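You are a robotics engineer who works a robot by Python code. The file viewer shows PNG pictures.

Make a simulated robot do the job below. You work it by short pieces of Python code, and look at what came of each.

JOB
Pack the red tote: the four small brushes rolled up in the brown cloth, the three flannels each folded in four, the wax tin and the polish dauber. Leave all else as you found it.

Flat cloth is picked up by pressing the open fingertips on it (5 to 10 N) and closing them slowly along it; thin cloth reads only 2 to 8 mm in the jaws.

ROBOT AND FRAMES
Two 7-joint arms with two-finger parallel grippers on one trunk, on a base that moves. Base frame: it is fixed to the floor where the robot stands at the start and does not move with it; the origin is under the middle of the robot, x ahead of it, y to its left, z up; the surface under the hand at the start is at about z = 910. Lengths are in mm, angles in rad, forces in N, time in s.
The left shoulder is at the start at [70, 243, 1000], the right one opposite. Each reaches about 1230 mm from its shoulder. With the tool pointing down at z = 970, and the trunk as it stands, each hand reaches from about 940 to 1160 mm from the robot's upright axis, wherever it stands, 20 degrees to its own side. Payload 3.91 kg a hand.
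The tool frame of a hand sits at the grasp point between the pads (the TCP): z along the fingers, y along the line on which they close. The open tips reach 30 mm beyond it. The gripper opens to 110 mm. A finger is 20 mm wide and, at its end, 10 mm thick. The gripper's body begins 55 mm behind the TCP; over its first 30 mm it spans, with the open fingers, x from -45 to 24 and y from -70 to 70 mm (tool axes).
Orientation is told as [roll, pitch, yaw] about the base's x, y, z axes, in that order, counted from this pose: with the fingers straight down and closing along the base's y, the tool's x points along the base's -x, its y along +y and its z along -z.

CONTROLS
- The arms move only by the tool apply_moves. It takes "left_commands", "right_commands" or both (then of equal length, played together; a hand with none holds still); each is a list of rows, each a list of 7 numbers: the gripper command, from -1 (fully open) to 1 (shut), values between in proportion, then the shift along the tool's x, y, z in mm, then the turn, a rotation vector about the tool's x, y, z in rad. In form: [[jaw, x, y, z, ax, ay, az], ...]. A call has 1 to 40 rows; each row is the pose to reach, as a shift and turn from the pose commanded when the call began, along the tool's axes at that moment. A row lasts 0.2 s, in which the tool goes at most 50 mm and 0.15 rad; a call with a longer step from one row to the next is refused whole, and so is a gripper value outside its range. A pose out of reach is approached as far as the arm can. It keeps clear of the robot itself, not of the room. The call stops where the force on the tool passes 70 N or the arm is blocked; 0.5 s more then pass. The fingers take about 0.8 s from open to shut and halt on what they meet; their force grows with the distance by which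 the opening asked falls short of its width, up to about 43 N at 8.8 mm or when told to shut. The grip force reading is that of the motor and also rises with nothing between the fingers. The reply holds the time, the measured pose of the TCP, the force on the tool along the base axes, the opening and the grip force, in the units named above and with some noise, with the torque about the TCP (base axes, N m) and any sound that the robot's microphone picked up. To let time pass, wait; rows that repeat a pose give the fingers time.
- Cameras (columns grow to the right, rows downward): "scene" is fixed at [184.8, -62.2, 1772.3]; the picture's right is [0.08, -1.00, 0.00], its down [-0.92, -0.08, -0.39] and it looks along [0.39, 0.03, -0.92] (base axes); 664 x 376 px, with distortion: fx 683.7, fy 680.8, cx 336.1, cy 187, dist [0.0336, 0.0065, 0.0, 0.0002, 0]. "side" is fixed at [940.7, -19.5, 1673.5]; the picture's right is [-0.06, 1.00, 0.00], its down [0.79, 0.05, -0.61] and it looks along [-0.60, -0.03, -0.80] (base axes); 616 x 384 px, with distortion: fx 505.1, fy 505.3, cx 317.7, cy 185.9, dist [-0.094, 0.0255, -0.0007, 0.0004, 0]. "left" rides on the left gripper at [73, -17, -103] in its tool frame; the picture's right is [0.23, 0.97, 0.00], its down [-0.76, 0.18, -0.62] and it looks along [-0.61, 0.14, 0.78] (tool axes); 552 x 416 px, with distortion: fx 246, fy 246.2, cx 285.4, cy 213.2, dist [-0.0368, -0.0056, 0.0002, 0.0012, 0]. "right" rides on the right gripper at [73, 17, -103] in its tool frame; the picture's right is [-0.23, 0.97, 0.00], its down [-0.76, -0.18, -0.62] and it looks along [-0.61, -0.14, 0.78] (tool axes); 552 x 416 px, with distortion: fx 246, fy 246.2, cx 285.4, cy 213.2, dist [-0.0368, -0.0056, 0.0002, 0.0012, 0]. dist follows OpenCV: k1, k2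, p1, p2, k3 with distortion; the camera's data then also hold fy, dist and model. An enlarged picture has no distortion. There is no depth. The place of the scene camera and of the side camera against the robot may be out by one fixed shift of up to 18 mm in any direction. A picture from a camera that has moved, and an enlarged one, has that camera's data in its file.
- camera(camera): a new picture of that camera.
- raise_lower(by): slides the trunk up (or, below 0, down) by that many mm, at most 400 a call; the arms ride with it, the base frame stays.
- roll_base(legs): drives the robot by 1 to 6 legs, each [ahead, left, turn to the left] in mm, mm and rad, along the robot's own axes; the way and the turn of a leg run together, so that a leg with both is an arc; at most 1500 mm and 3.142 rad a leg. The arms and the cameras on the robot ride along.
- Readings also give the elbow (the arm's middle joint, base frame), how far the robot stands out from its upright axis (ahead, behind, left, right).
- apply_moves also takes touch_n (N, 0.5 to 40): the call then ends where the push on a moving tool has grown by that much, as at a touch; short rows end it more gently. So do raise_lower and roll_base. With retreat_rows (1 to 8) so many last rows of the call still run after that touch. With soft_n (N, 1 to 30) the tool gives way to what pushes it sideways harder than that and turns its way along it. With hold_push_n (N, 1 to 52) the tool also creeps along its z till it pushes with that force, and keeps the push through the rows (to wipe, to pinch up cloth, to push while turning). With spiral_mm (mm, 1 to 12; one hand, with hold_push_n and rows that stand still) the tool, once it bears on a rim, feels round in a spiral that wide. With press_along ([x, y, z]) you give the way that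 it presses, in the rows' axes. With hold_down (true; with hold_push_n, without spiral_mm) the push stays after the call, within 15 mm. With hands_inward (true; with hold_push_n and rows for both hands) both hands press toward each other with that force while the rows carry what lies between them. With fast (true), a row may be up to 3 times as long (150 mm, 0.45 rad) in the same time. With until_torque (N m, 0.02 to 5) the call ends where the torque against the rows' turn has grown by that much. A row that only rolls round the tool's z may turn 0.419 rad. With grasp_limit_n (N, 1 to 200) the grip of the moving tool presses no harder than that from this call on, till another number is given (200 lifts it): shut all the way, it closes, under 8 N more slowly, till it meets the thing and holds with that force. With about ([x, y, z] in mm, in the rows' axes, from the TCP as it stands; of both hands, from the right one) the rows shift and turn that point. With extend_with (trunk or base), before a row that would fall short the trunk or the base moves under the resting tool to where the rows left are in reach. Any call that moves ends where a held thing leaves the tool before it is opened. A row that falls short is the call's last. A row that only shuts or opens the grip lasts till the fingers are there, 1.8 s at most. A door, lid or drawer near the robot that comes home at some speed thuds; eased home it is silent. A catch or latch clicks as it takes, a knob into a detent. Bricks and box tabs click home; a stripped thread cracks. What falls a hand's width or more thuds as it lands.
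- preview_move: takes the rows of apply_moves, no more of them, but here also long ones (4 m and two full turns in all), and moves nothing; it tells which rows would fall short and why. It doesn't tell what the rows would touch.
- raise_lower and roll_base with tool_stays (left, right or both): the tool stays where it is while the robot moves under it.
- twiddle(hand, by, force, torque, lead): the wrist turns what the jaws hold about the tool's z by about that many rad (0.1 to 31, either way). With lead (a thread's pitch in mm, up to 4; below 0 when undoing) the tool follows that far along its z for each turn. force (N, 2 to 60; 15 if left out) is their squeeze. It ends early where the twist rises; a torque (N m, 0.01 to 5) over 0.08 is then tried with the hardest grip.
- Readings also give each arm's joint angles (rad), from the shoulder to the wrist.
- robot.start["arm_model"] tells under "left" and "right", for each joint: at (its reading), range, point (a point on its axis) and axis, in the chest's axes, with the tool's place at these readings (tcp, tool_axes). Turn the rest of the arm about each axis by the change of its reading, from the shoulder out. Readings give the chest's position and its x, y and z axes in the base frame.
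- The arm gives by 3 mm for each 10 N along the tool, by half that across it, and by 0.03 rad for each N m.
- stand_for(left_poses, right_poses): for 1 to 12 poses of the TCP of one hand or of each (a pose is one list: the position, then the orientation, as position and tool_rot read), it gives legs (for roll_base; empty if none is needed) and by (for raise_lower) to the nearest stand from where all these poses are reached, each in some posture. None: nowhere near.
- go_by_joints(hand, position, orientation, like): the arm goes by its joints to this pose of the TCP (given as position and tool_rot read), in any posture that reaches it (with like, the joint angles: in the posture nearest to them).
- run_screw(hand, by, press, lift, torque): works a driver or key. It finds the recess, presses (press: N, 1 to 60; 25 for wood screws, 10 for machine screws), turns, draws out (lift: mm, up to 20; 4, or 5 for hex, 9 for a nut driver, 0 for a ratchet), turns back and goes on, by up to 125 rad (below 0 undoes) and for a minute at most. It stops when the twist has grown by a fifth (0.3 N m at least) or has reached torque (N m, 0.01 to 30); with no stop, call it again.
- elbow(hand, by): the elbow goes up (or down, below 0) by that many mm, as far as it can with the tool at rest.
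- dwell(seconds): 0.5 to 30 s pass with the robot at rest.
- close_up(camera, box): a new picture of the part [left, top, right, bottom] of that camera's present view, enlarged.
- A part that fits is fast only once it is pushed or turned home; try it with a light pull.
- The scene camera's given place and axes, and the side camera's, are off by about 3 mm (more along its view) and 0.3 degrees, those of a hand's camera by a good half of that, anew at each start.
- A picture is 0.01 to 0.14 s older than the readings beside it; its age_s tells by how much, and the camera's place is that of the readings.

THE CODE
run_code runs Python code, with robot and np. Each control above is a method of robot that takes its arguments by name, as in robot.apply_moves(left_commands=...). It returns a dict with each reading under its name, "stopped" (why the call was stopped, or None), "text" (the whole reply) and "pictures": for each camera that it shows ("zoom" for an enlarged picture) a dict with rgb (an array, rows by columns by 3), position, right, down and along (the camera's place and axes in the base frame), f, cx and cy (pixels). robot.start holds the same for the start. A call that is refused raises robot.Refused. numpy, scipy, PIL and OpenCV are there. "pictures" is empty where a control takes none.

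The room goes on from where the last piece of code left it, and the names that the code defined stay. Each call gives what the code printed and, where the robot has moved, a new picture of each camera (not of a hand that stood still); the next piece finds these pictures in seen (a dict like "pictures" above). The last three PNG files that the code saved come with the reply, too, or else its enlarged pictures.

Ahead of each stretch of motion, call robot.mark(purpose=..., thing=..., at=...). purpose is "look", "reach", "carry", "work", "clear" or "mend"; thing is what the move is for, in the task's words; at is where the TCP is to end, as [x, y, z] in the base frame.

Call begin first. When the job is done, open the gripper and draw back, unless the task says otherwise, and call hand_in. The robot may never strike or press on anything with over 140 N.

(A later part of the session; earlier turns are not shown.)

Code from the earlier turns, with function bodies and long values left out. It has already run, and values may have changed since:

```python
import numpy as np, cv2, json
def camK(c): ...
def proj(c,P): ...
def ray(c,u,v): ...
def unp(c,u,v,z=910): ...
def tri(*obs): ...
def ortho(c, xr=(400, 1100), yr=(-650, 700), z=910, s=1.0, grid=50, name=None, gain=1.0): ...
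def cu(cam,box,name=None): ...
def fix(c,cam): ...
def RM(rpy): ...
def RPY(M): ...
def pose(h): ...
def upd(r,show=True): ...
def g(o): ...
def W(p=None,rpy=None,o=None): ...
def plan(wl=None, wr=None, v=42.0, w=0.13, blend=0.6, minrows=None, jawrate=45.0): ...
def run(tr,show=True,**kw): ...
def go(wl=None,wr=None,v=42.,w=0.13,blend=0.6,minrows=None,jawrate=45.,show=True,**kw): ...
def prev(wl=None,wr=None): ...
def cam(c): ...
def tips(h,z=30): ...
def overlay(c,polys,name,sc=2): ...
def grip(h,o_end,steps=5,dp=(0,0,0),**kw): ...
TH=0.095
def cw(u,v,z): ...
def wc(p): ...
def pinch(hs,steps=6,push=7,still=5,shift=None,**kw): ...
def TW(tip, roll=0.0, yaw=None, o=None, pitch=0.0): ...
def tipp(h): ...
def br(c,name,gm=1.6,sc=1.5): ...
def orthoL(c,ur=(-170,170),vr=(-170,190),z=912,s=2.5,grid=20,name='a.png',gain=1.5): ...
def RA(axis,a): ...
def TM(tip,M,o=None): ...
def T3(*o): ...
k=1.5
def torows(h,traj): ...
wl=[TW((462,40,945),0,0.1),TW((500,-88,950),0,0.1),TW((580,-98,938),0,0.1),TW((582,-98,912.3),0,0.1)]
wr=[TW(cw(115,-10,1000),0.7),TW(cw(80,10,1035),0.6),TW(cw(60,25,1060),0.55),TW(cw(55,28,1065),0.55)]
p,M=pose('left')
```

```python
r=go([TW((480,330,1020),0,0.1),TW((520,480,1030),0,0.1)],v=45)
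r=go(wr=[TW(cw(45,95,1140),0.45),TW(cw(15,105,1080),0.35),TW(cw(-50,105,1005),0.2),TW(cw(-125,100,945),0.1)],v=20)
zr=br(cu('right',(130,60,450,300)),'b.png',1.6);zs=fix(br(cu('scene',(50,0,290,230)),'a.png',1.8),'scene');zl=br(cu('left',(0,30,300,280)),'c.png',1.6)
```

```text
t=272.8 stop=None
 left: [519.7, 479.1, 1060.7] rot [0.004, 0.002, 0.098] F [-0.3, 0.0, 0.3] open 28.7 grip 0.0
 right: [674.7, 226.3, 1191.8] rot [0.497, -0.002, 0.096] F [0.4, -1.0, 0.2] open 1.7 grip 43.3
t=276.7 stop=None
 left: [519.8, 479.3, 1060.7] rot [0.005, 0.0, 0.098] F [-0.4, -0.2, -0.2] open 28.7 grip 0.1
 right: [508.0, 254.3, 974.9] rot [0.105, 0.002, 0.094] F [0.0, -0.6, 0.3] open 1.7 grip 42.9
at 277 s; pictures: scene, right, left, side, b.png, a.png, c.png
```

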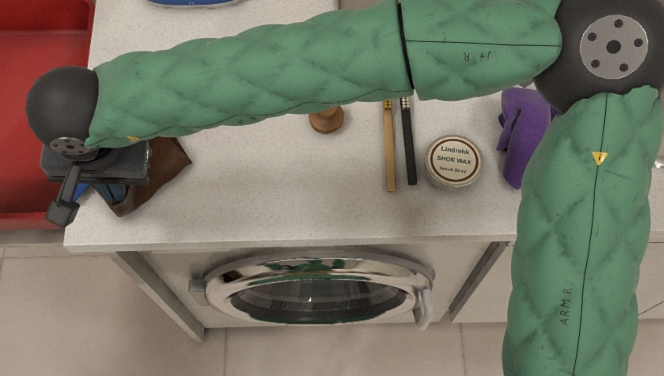

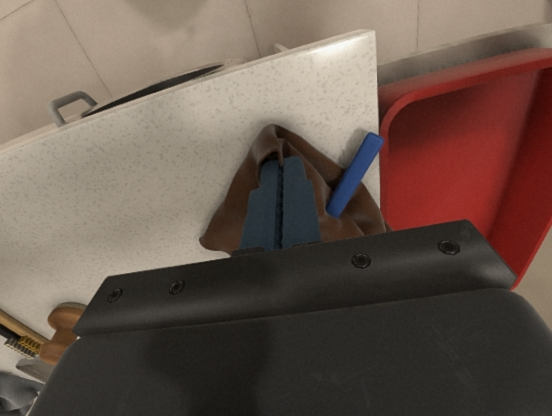

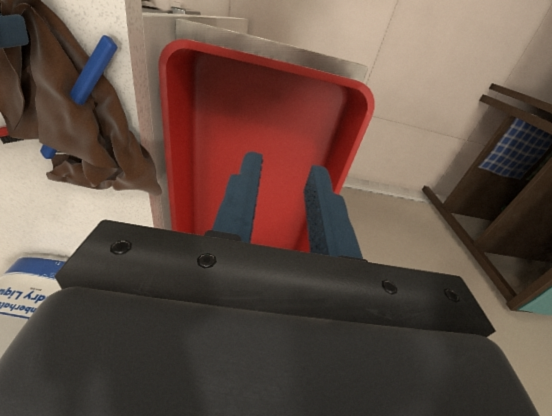

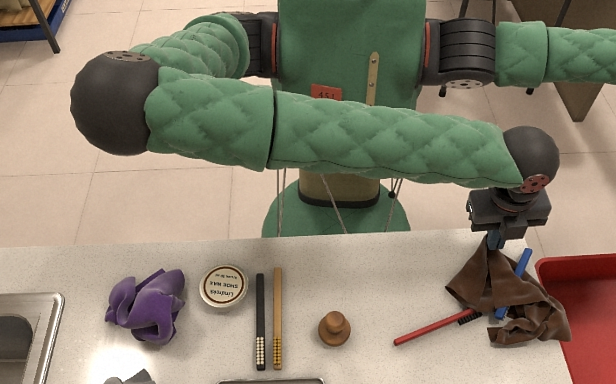

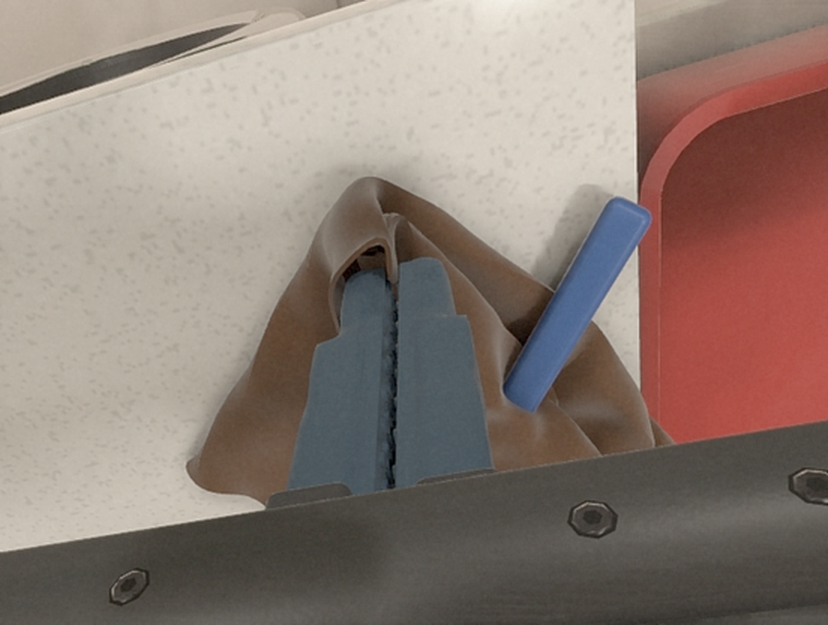

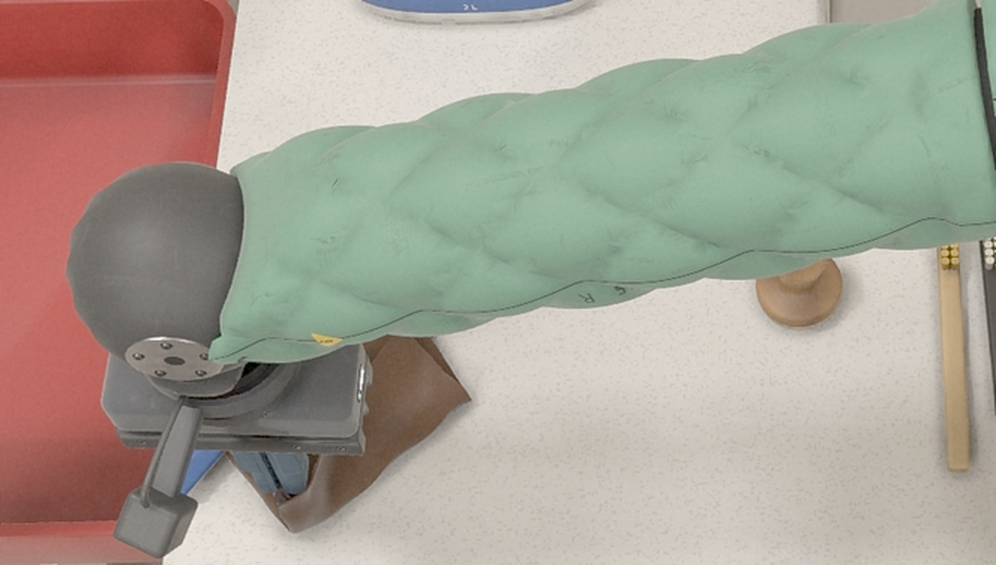

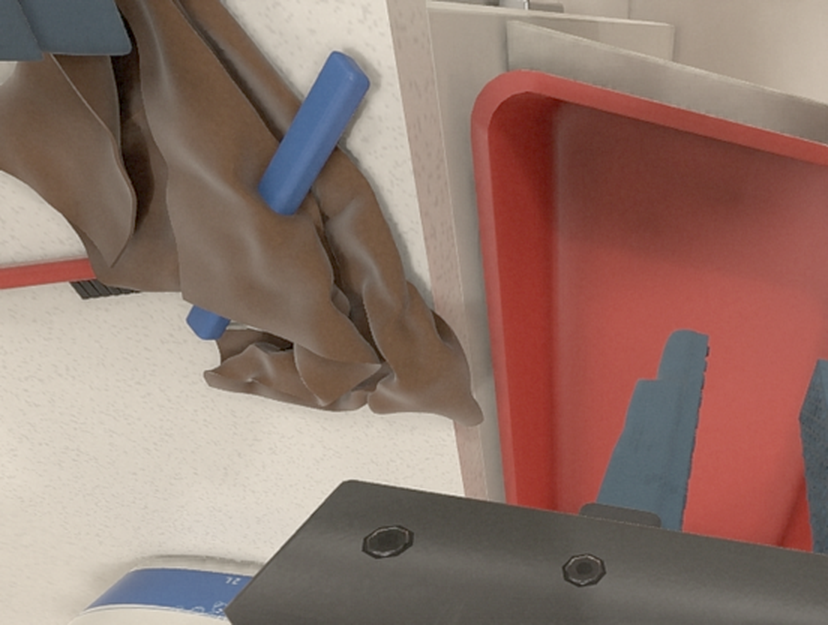

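```python
zl2=br(cu('left',(15,115,115,205)),'a.png',1.6); zd=fix(br(cu('side',(440,235,590,360)),'b.png',1.6),'side')
print('handle end',T3((zl,350/k,62/k),(zr,632/k,207/k)),'cross',T3((zl,280/k,203/k),(zr,520/k,402/k)))
```

```text
handle end (array([-122.7,  165.2,  923.1]), array([0.7, 0.7])) cross (array([-66.4, 127.7, 924. ]), array([0.6, 0.6]))
at 277 s; pictures: a.png, b.png
```

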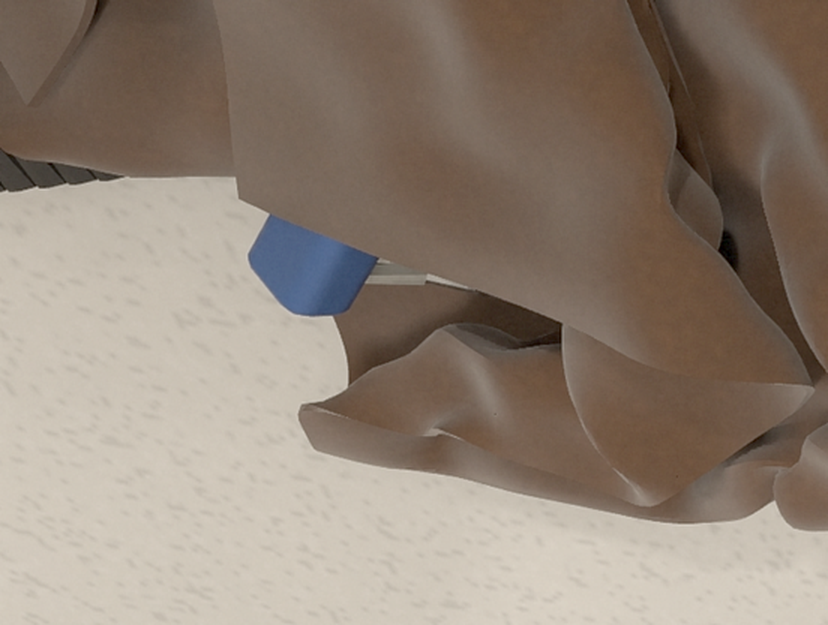

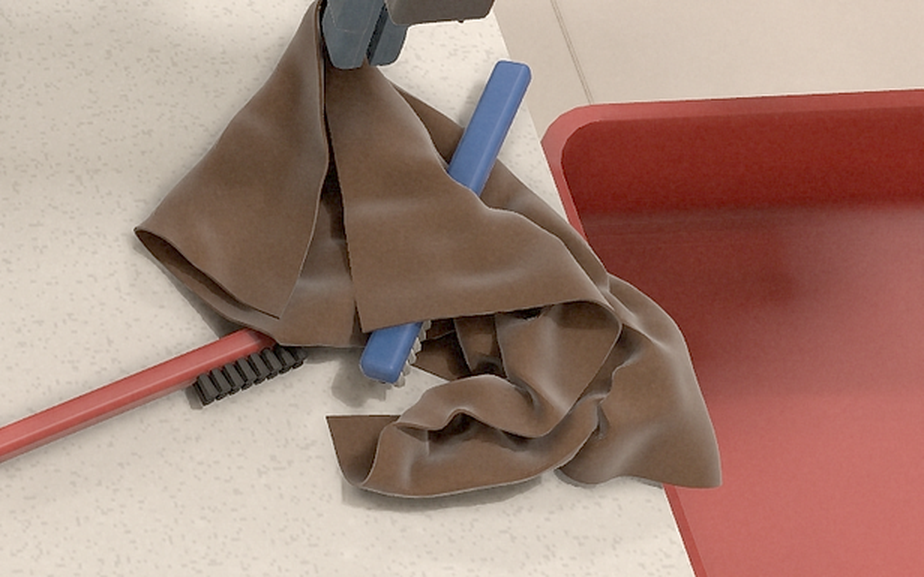

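```python
Hh,res=T3((zl2,292/k,275/k),(zd,379/k,366/k)); print(Hh,res)
d=np.array([Hh[0]+122.7,Hh[1]-165.2]); d/=np.linalg.norm(d); YB=TH+np.arctan2(d[1],d[0]); print(d,YB)
G=Hh[:2]-9*d
robot.mark(purpose='mend',thing='blue small brush',at=list(cw(G[0],G[1],952)))
wl=[TW((620,400,1020),0,-0.1,30),TW(cw(G[0]+5,G[1]+40,985),0,YB),TW(cw(G[0],G[1],960),0,YB)]
wr=[TW(cw(-127,100,945),0.1,pitch=-0.45),TW(cw(-128,100,945),0.1,pitch=-0.6),W()]
q=robot.preview_move(left_commands=torows('left',[(a[0],a[1],30) for a in wl]),right_commands=torows('right',[(wr[min(i,1)][0],wr[min(i,1)][1],0) for i in range(3)]));print(q['text'])
if 'every row is in reach' in q['text']:
    r=go(wl,wr,v=[40,35,20])
    zl=cu('left',(170,50,410,250));T=tips('left'); overlay(zl,T+[[q-[0,0,q[2]-928] for q in t] for t in T],'b.png')
```

```text
[ -3.7  81.3 930.7] [0.3 0.3]
[ 0.81729131 -0.57622471] -0.5191018588395861
every row is in reach
t=279.5 stop=None
 left: [622.4, 254.2, 990.4] rot [-0.005, 0.0, -0.515] F [-0.3, 0.3, 0.4] open 28.7 grip 0.0
 right: [486.6, 252.2, 969.6] rot [0.098, -0.602, 0.094] F [1.4, -0.7, 0.0] open 1.7 grip 42.8
at 280 s; pictures: scene, right, left, side, b.png
```

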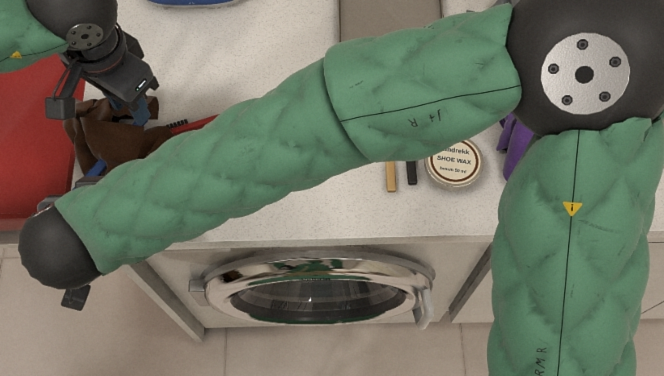

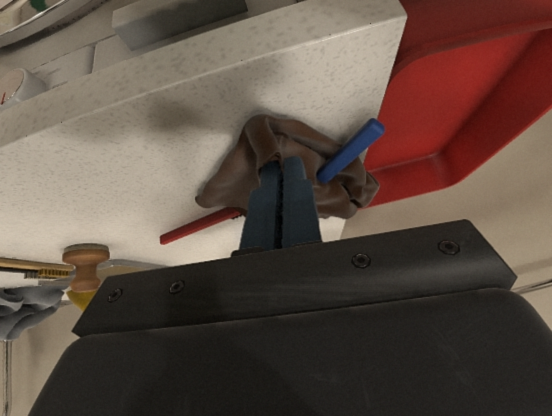

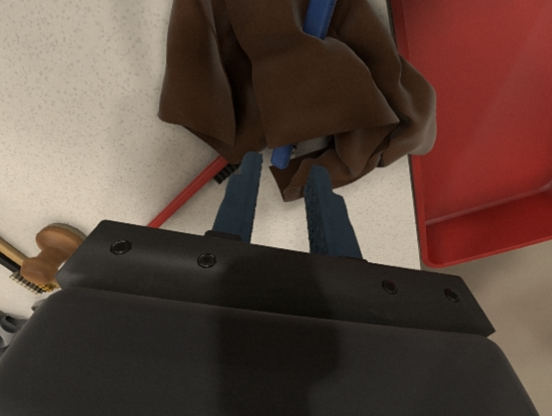

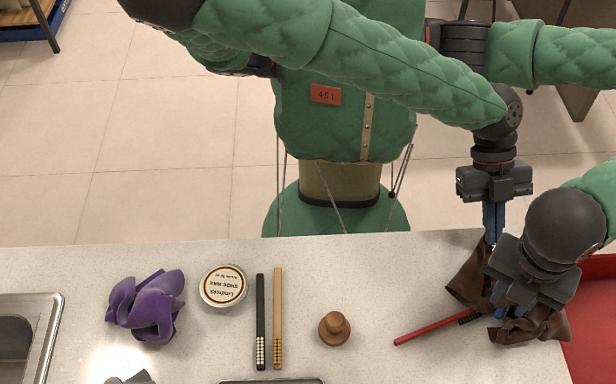

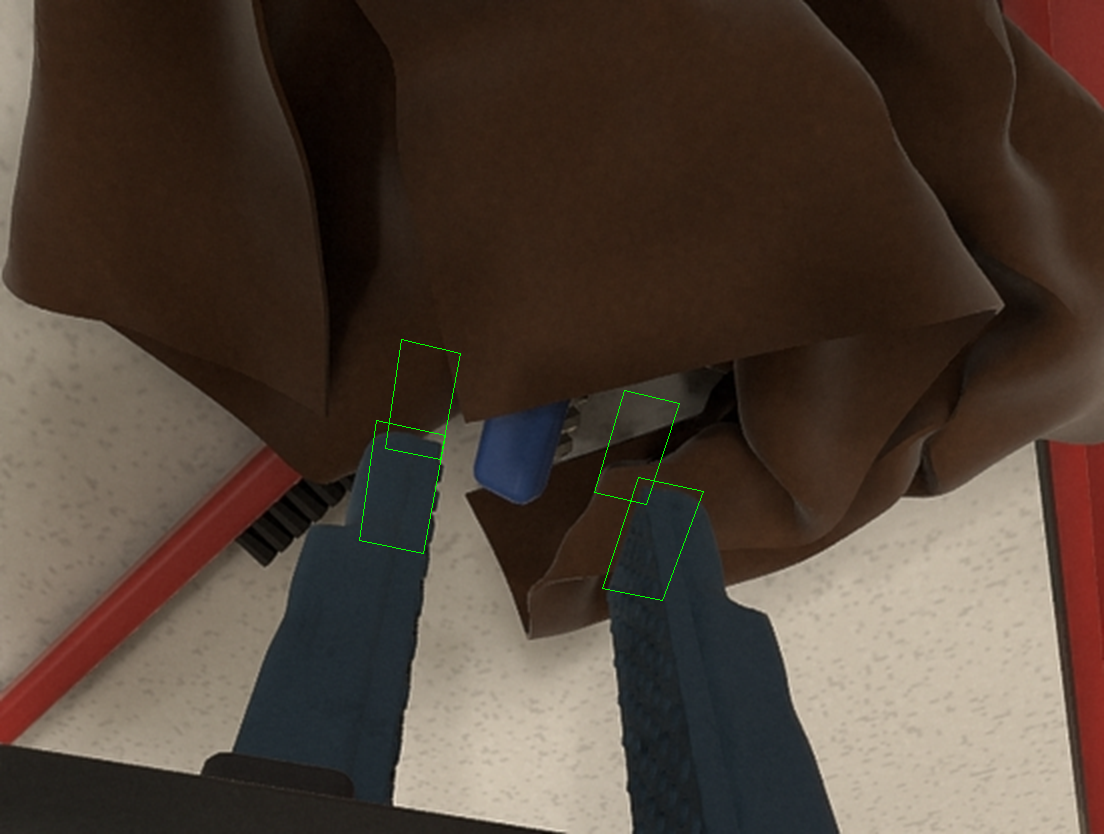

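```python
G=Hh[:2]-1*d+np.array([-d[1],d[0]])*1
r=go([TW(cw(G[0],G[1],945),0,YB),TW(cw(G[0],G[1],921),0,YB)],v=[12,8],blend=0.3)
p,M=pose('left'); r=run({'left':[(p,M,0)]})
zl=br(cu('left',(170,50,410,250)),'a.png',1.6)
if r['left_opening']>6:
    G2=G+95*d
    r=go([TW(cw(G2[0],G2[1],930),0,YB)],v=8,blend=0.3,touch_n=10)
zl=br(cu('left',(130,0,450,250)),'b.png',1.6);zd=fix(br(cu('side',(400,235,590,384)),'c.png',1.6),'side')
```

```text
t=281.0 stop=None
 left: [629.2, 251.2, 951.4] rot [0.003, -0.002, -0.515] F [-0.5, 0.0, 0.4] open 28.7 grip 0.0
 right: [486.9, 252.2, 969.6] rot [0.098, -0.602, 0.094] F [1.2, -0.9, 0.0] open 1.7 grip 43.3
t=282.0 stop=None
 left: [629.4, 251.0, 951.2] rot [0.0, -0.002, -0.515] F [-0.5, 0.0, 0.2] open 19.1 grip 39.1
 right: [486.8, 252.2, 969.6] rot [0.098, -0.602, 0.094] F [1.3, -0.7, 0.2] open 1.7 grip 43.5
t=286.5 stop=None
 left: [711.5, 204.0, 959.6] rot [-0.002, 0.0, -0.524] F [-0.6, -0.3, -0.1] open 19.0 grip 39.8
 right: [487.3, 252.2, 969.3] rot [0.098, -0.602, 0.094] F [1.1, -0.4, -0.2] open 1.7 grip 43.3
at 287 s; pictures: scene, left, side, a.png, b.png, c.png
```

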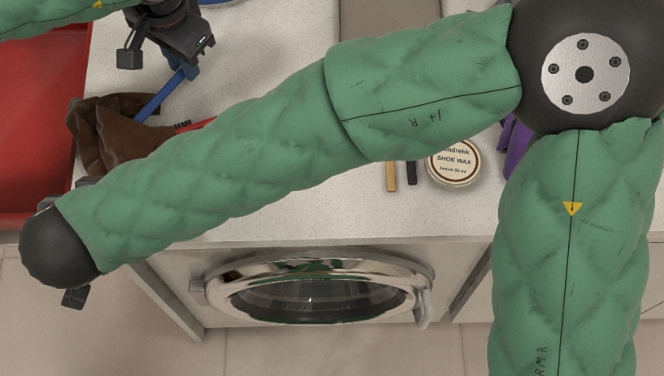

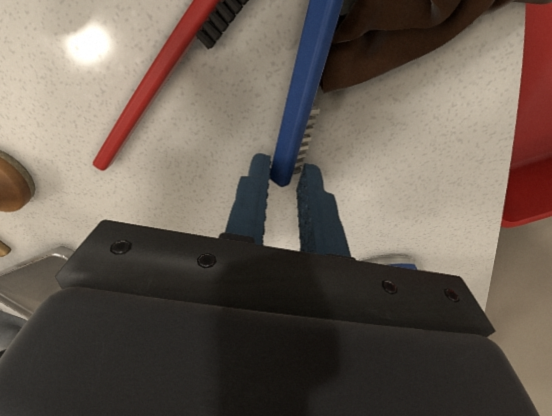

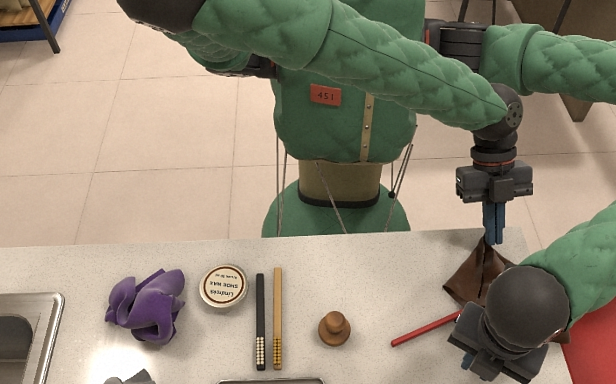

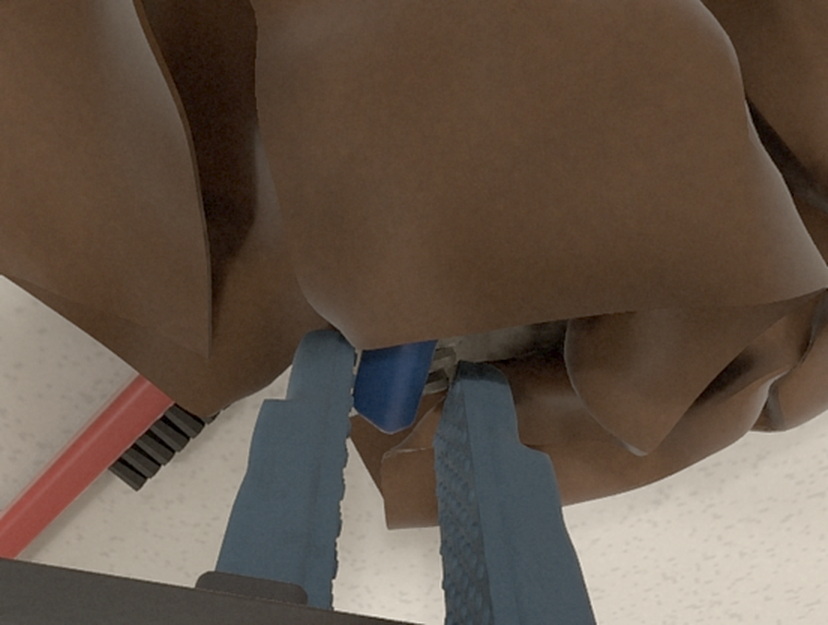

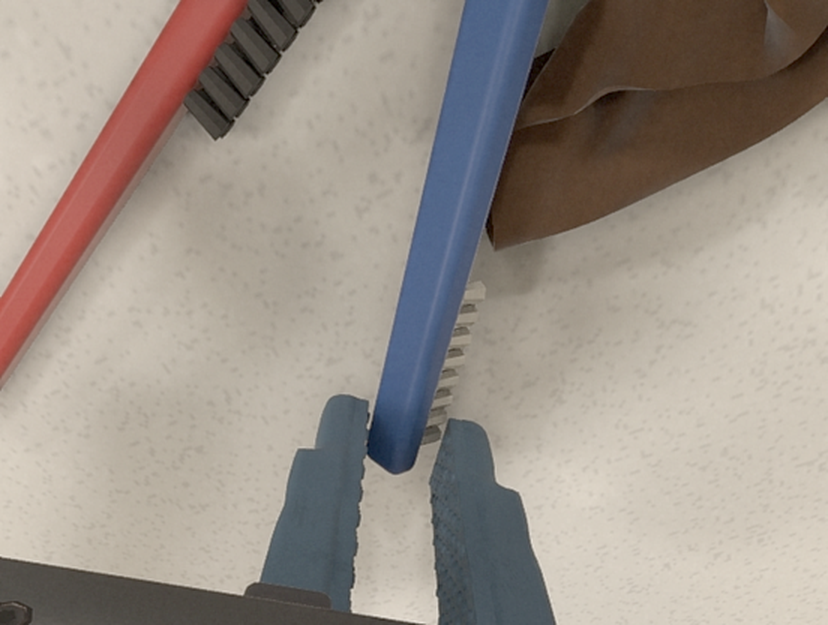

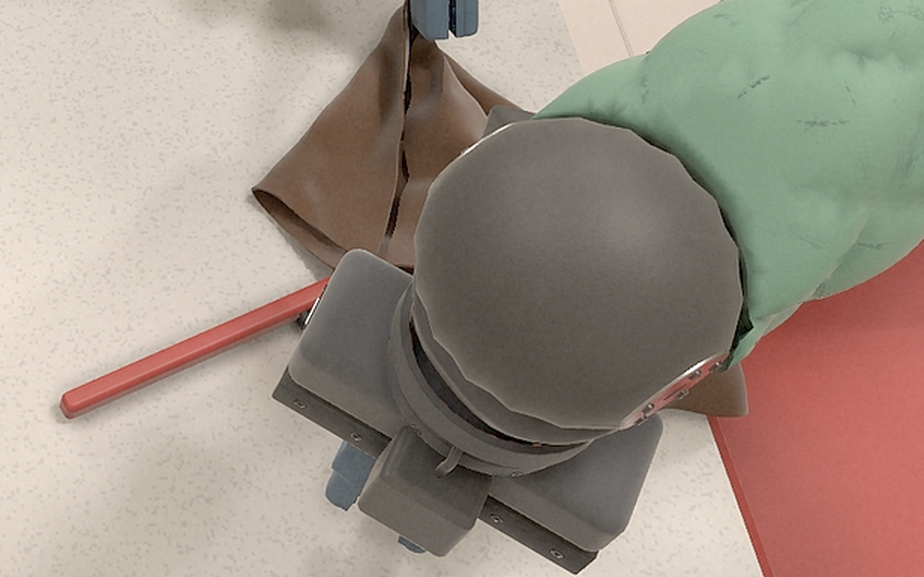

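```python
G3=G2+45*d
wl=[TW(cw(G3[0],G3[1],940),0,YB),TW((790,95,1005),0,-0.3),TW((880,-30,1005),0,0.05),TW((916,-48,975),0,0.09),TW((916,-48,935),0,0.09)]
wr=[W(),W(o=26),TW(cw(-128,95,985),0.1,pitch=-0.4),TW(cw(-110,60,1010),0,-0.2,pitch=-0.1),TW(cw(-100,30,1010),0,-0.5)]
r=go(wl,wr,v=[16,30,35,25,16])
zl=br(cam('left'),'b.png',1.3);zd=fix(br(cu('side',(370,225,590,384)),'c.png',1.6),'side')
```

```text
t=289.7 stop=None
 left: [880.5, -27.6, 1031.2] rot [0.002, -0.005, 0.038] F [-0.3, 0.0, 0.2] open 19.0 grip 39.6
 right: [496.1, 244.2, 1014.9] rot [0.087, -0.366, 0.065] F [0.6, -0.6, -0.3] open 25.4 grip 0.0
  ! left hand out of reach, approached as far as the arm can: row 13 (row 13: the arm would meet the other arm; short by 3.0 mm and 0.0 rad)
at 290 s; pictures: scene, right, left, side, b.png, c.png
```

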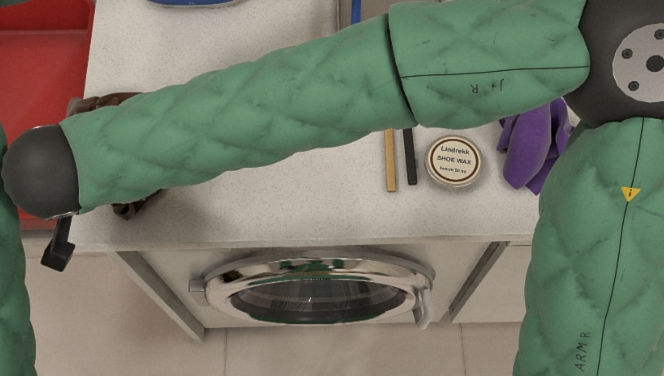

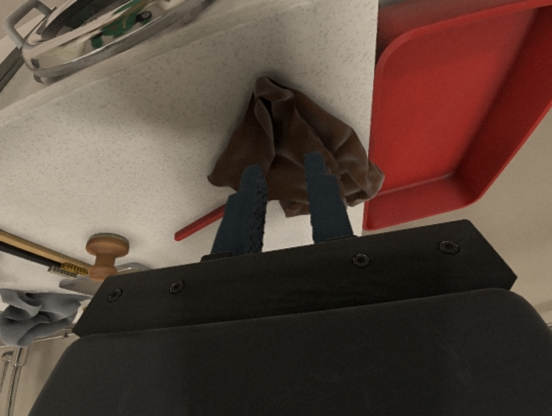

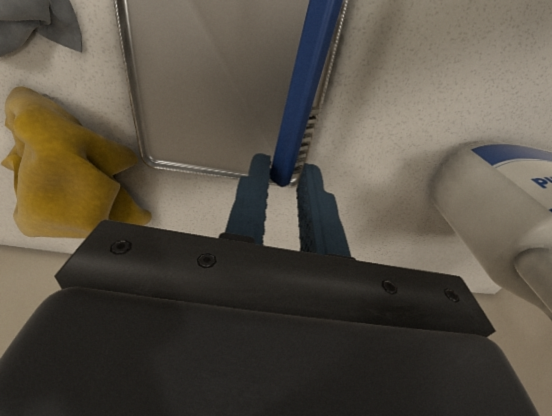

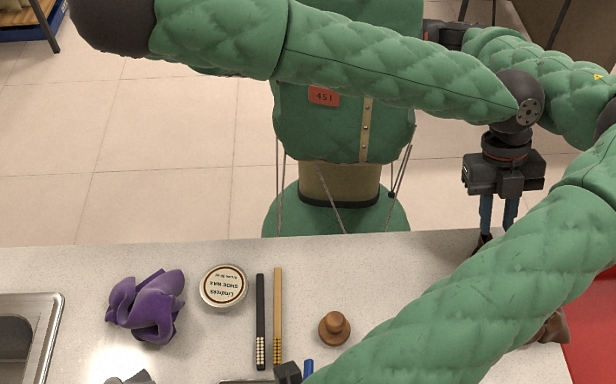

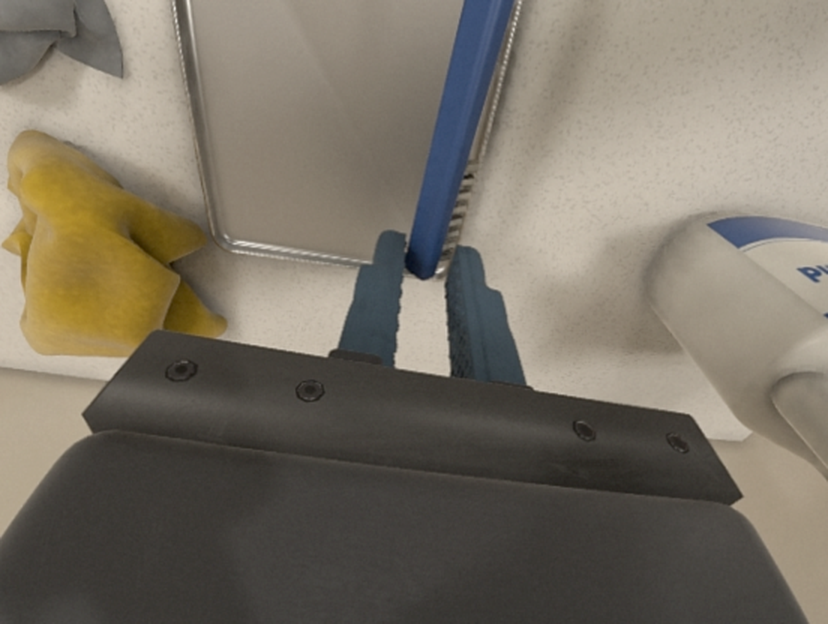

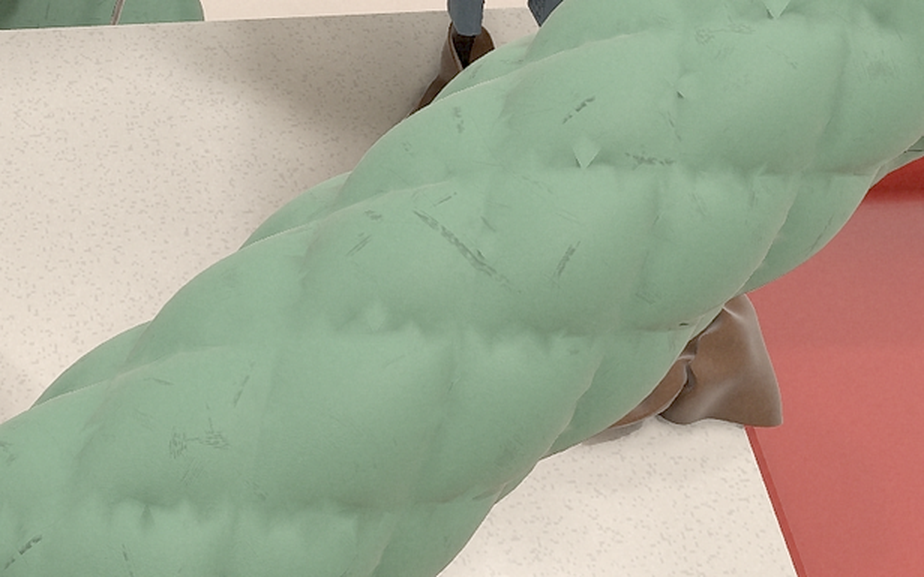

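```python
wl=[W(),TW((912,-50,985),0,0.09),TW((914,-52,935),0,0.09),TW((914,-52,921.5),0,0.09)]
wr=[TW(cw(-115,10,1005),0,-0.3,pitch=-0.1),TW(cw(-110,-40,1010),0,-0.7),TW(cw(-105,-50,1010),0,-1.1),TW(cw(-105,-50,1010),0,-1.2)]
r=go(wl,wr,v=[30,25,18,8])
if not r['stopped'] and abs(r['left_position'][2]-951.5)<3:
    p,M=pose('left'); r=run({'left':[(p,M,32)]})
    r=go([TW((912,-52,1000),0,0.09),TW((820,60,1030),0,0.09),TW((700,330,1040),0,0.09)],v=[25,40,45])
zs=fix(br(cu('scene',(50,0,450,230)),'a.png',1.6),'scene');zr=br(cam('right'),'b.png',1.3)
```

```text
t=293.5 stop=None
 left: [913.6, -51.8, 950.3] rot [0.002, 0.005, 0.087] F [-0.2, 0.0, 0.5] open 19.0 grip 39.9
 right: [541.6, 109.6, 1038.8] rot [0.002, 0.005, -1.197] F [-0.2, -0.5, -0.3] open 25.4 grip 0.1
t=294.0 stop=None
 left: [913.5, -51.9, 950.6] rot [0.002, 0.007, 0.096] F [-0.6, -0.1, -0.1] open 32.0 grip 0.1
 right: [541.6, 109.4, 1038.8] rot [0.004, 0.005, -1.197] F [-0.1, -0.6, -0.1] open 25.4 grip 0.1
t=298.2 stop=None
 left: [701.0, 331.2, 1069.9] rot [0.002, -0.002, 0.087] F [-0.6, 0.1, -0.1] open 32.0 grip 0.0
 right: [541.7, 110.4, 1039.4] rot [0.002, 0.003, -1.197] F [-0.1, -0.4, -0.4] open 25.4 grip 0.2
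at 298 s; pictures: scene, right, left, side, a.png, b.png
```

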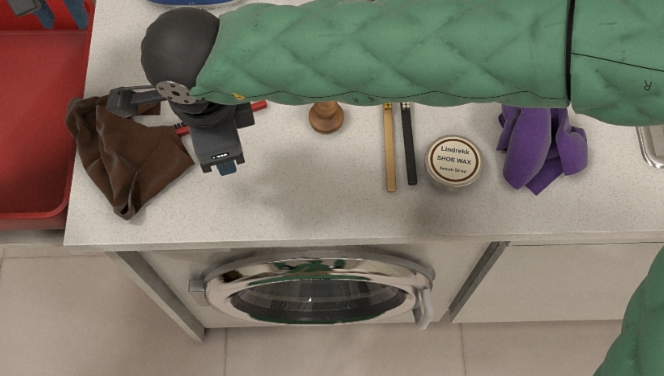

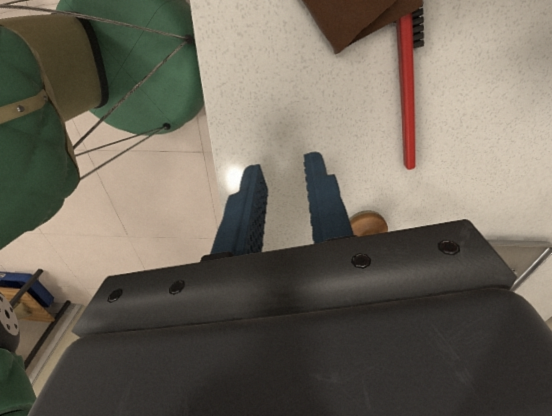

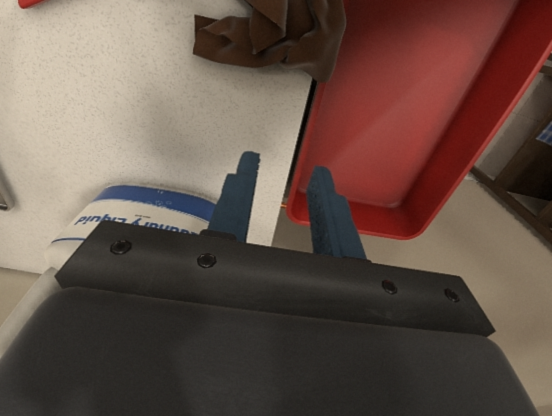

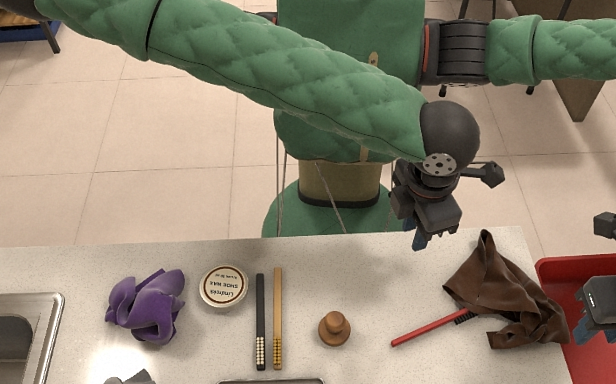

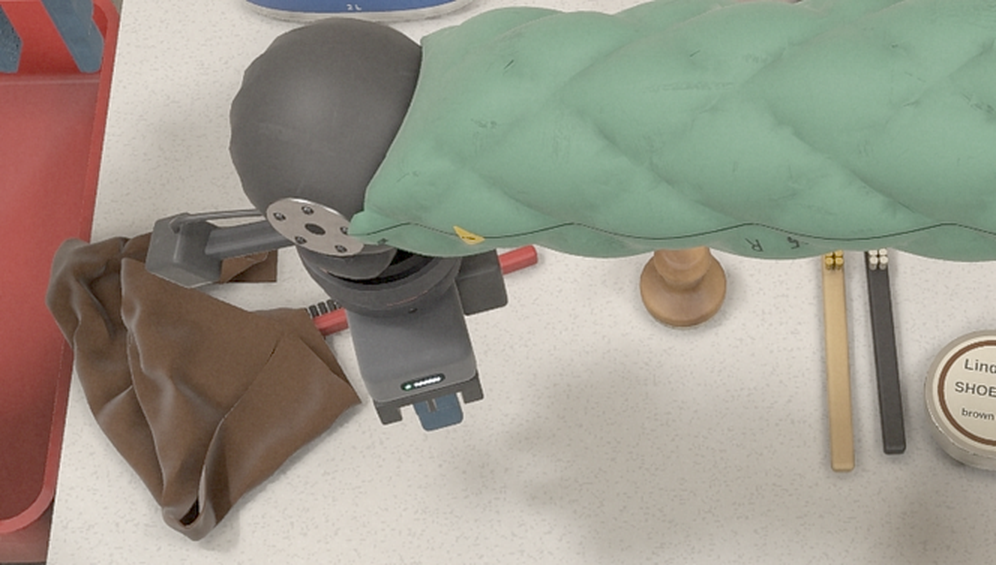

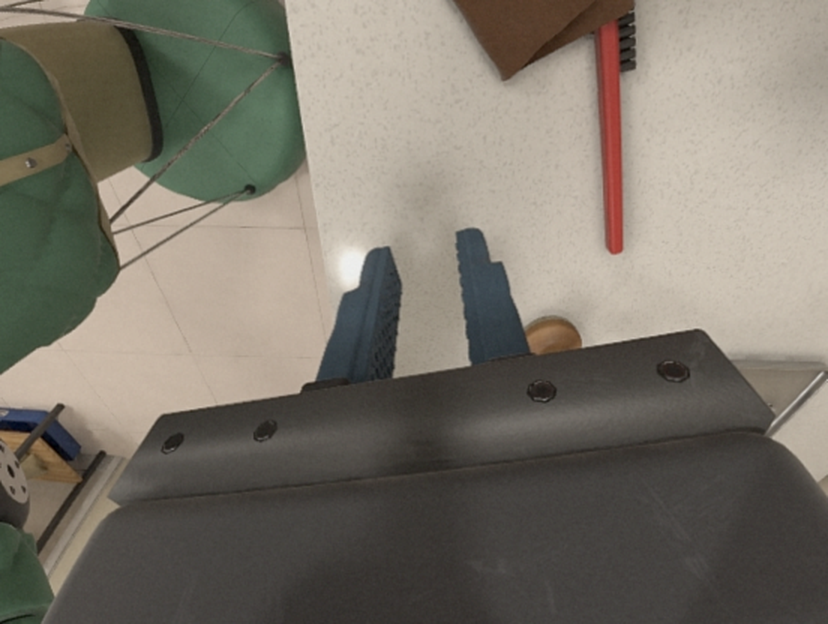

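```python
A=unp(zr,615/k,250/k,922); B=unp(zr,608/k,25/k,922); print(A,B)
dd=(A-B)/np.linalg.norm(A-B); YR=np.arctan2(dd[1],dd[0]); Gr=A-72*dd; print(YR,Gr)
robot.mark(purpose='mend',thing='red small brush, laid aside',at=[Gr[0],Gr[1],942])
r=go(wr=[TW((Gr[0]-8,Gr[1]-3,960),0,YR,26),TW((Gr[0],Gr[1],935),0,YR),TW((Gr[0],Gr[1],913),0,YR)],v=[35,16,9],blend=0.4)
zr=br(cu('right',(170,50,410,250)),'a.png',1.3)
if r['right_contact_force'][2]<3:
    p,M=pose('right'); r=run({'right':[(p,M,0)]})
    if 6<r['right_opening']<14:
        r=go(wr=[TW((Gr[0]+10,Gr[1]-25,935),0,YR),TW((Gr[0]+30,Gr[1]-40,1005),0,YR+0.2),TW((800,-50,1010),0.4,-0.2),TW((838,-88,975),0.85,0.09),TW((838,-88,932),0.9,0.09)],v=[16,25,35,25,14])
zr=br(cam('right'),'b.png',1.3)
```

```text
[670.06129497  87.0718084  922.        ] [614.29851888 200.42003684 922.        ]
-1.1136015107903663 [638.27813543 151.67699991 922.        ]
t=300.9 stop=None
 left: [701.4, 330.9, 1070.2] rot [0.002, -0.002, 0.087] F [-0.6, -0.2, 0.1] open 32.0 grip 0.1
 right: [639.2, 149.8, 943.1] rot [-0.002, -0.002, -1.115] F [-0.5, -0.4, -0.4] open 25.4 grip 0.1
t=301.8 stop=None
 left: [701.3, 330.8, 1070.3] rot [0.002, -0.002, 0.087] F [-0.6, -0.3, 0.4] open 32.0 grip 0.0
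 right: [638.3, 150.5, 943.5] rot [-0.003, -0.004, -1.115] F [0.1, -0.4, -0.4] open 7.7 grip 42.5
t=306.3 stop=None
 left: [701.5, 330.3, 1070.5] rot [0.002, -0.002, 0.087] F [-0.4, -0.2, 0.0] open 32.0 grip 0.2
 right: [839.8, -112.9, 949.3] rot [0.908, 0.002, 0.086] F [0.6, -1.1, 1.8] open 7.7 grip 42.9
at 306 s; pictures: scene, right, side, a.png, b.png
```

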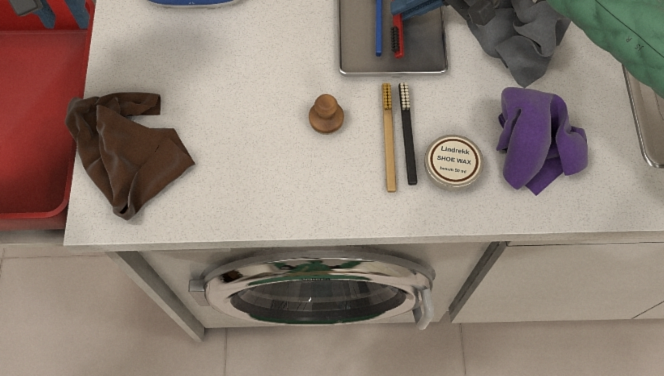

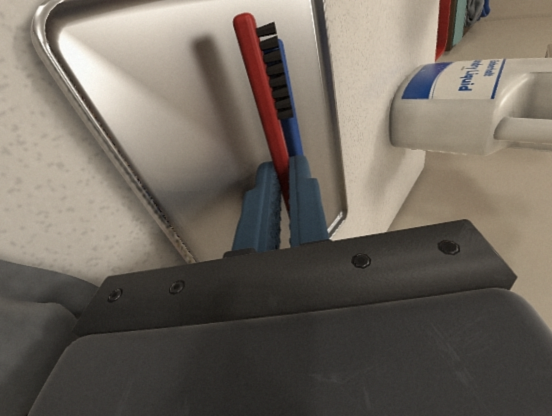

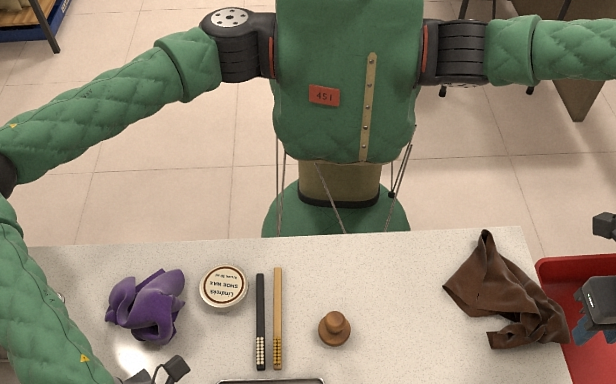

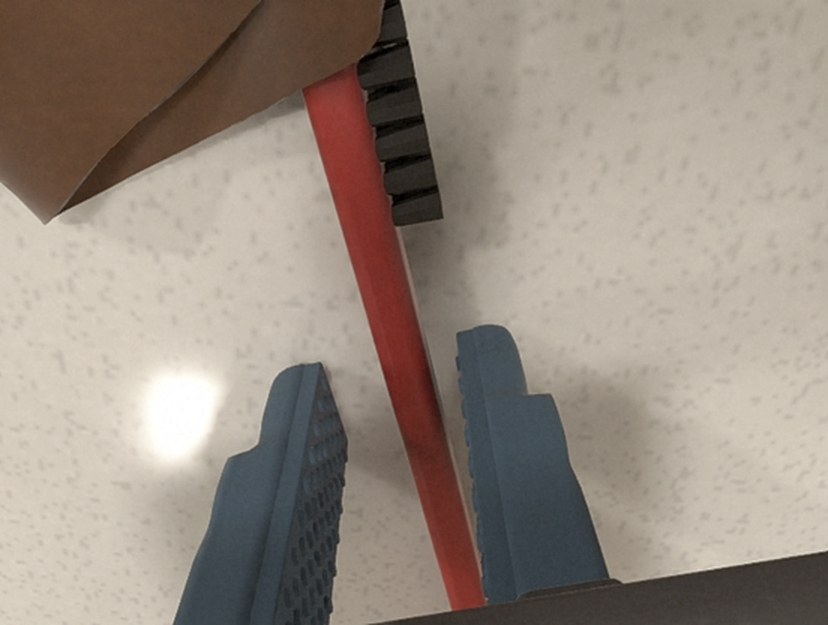

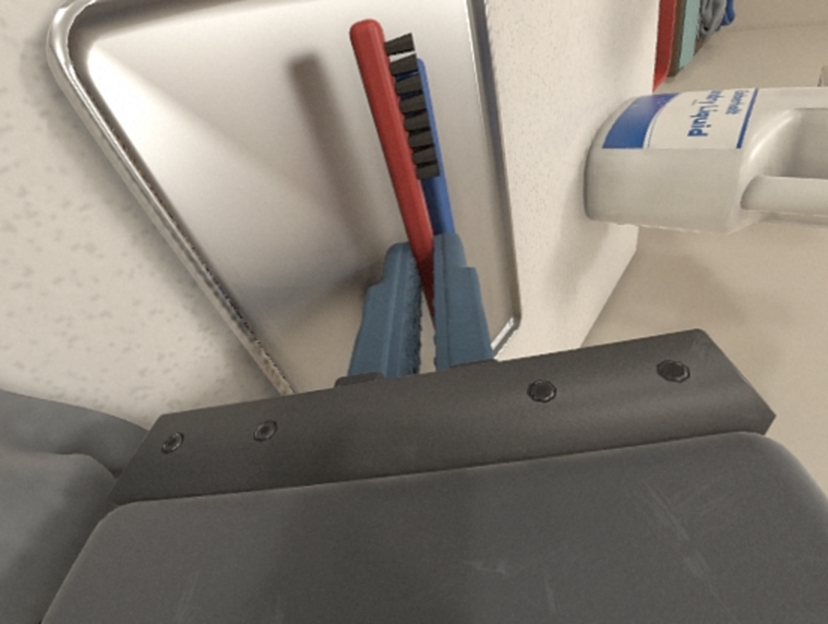

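```python
p,M=pose('right'); p=p-[0,0,3.5]
r=run({'right':[(p,M,0),(p,M,0),(p,M,18),(p-8*M[:,2]+[0,0,2],M,18),(p-18*M[:,2]+[0,0,12],M,18)]})
r=go(wr=[TW((825,-105,1010),0.5,0.09),TW((720,-60,1020),0.1,0.09,28)],v=[25,35])
zs=fix(br(cu('scene',(50,70,230,235)),'a.png',1.7),'scene');zd=fix(br(cu('side',(430,220,590,360)),'b.png',1.7),'side')
orthoL(zs,ur=(-180,90),vr=(-30,200),z=915,s=3.5,name='c.png',gain=1.7);
```

```text
t=307.9 stop=None
 left: [701.0, 330.4, 1070.7] rot [0.002, -0.002, 0.087] F [-0.3, -0.1, 0.2] open 32.0 grip 0.1
 right: [840.6, -127.1, 968.8] rot [0.906, 0.002, 0.086] F [0.6, -0.8, 2.1] open 17.8 grip 0.0
t=310.3 stop=None
 left: [701.5, 330.8, 1070.3] rot [0.002, -0.002, 0.087] F [-0.3, 0.1, 0.2] open 32.0 grip 0.0
 right: [719.9, -62.9, 1049.5] rot [0.103, -0.007, 0.089] F [-0.1, -0.5, -0.1] open 28.7 grip 0.0
at 310 s; pictures: scene, right, side, a.png, b.png, c.png
```

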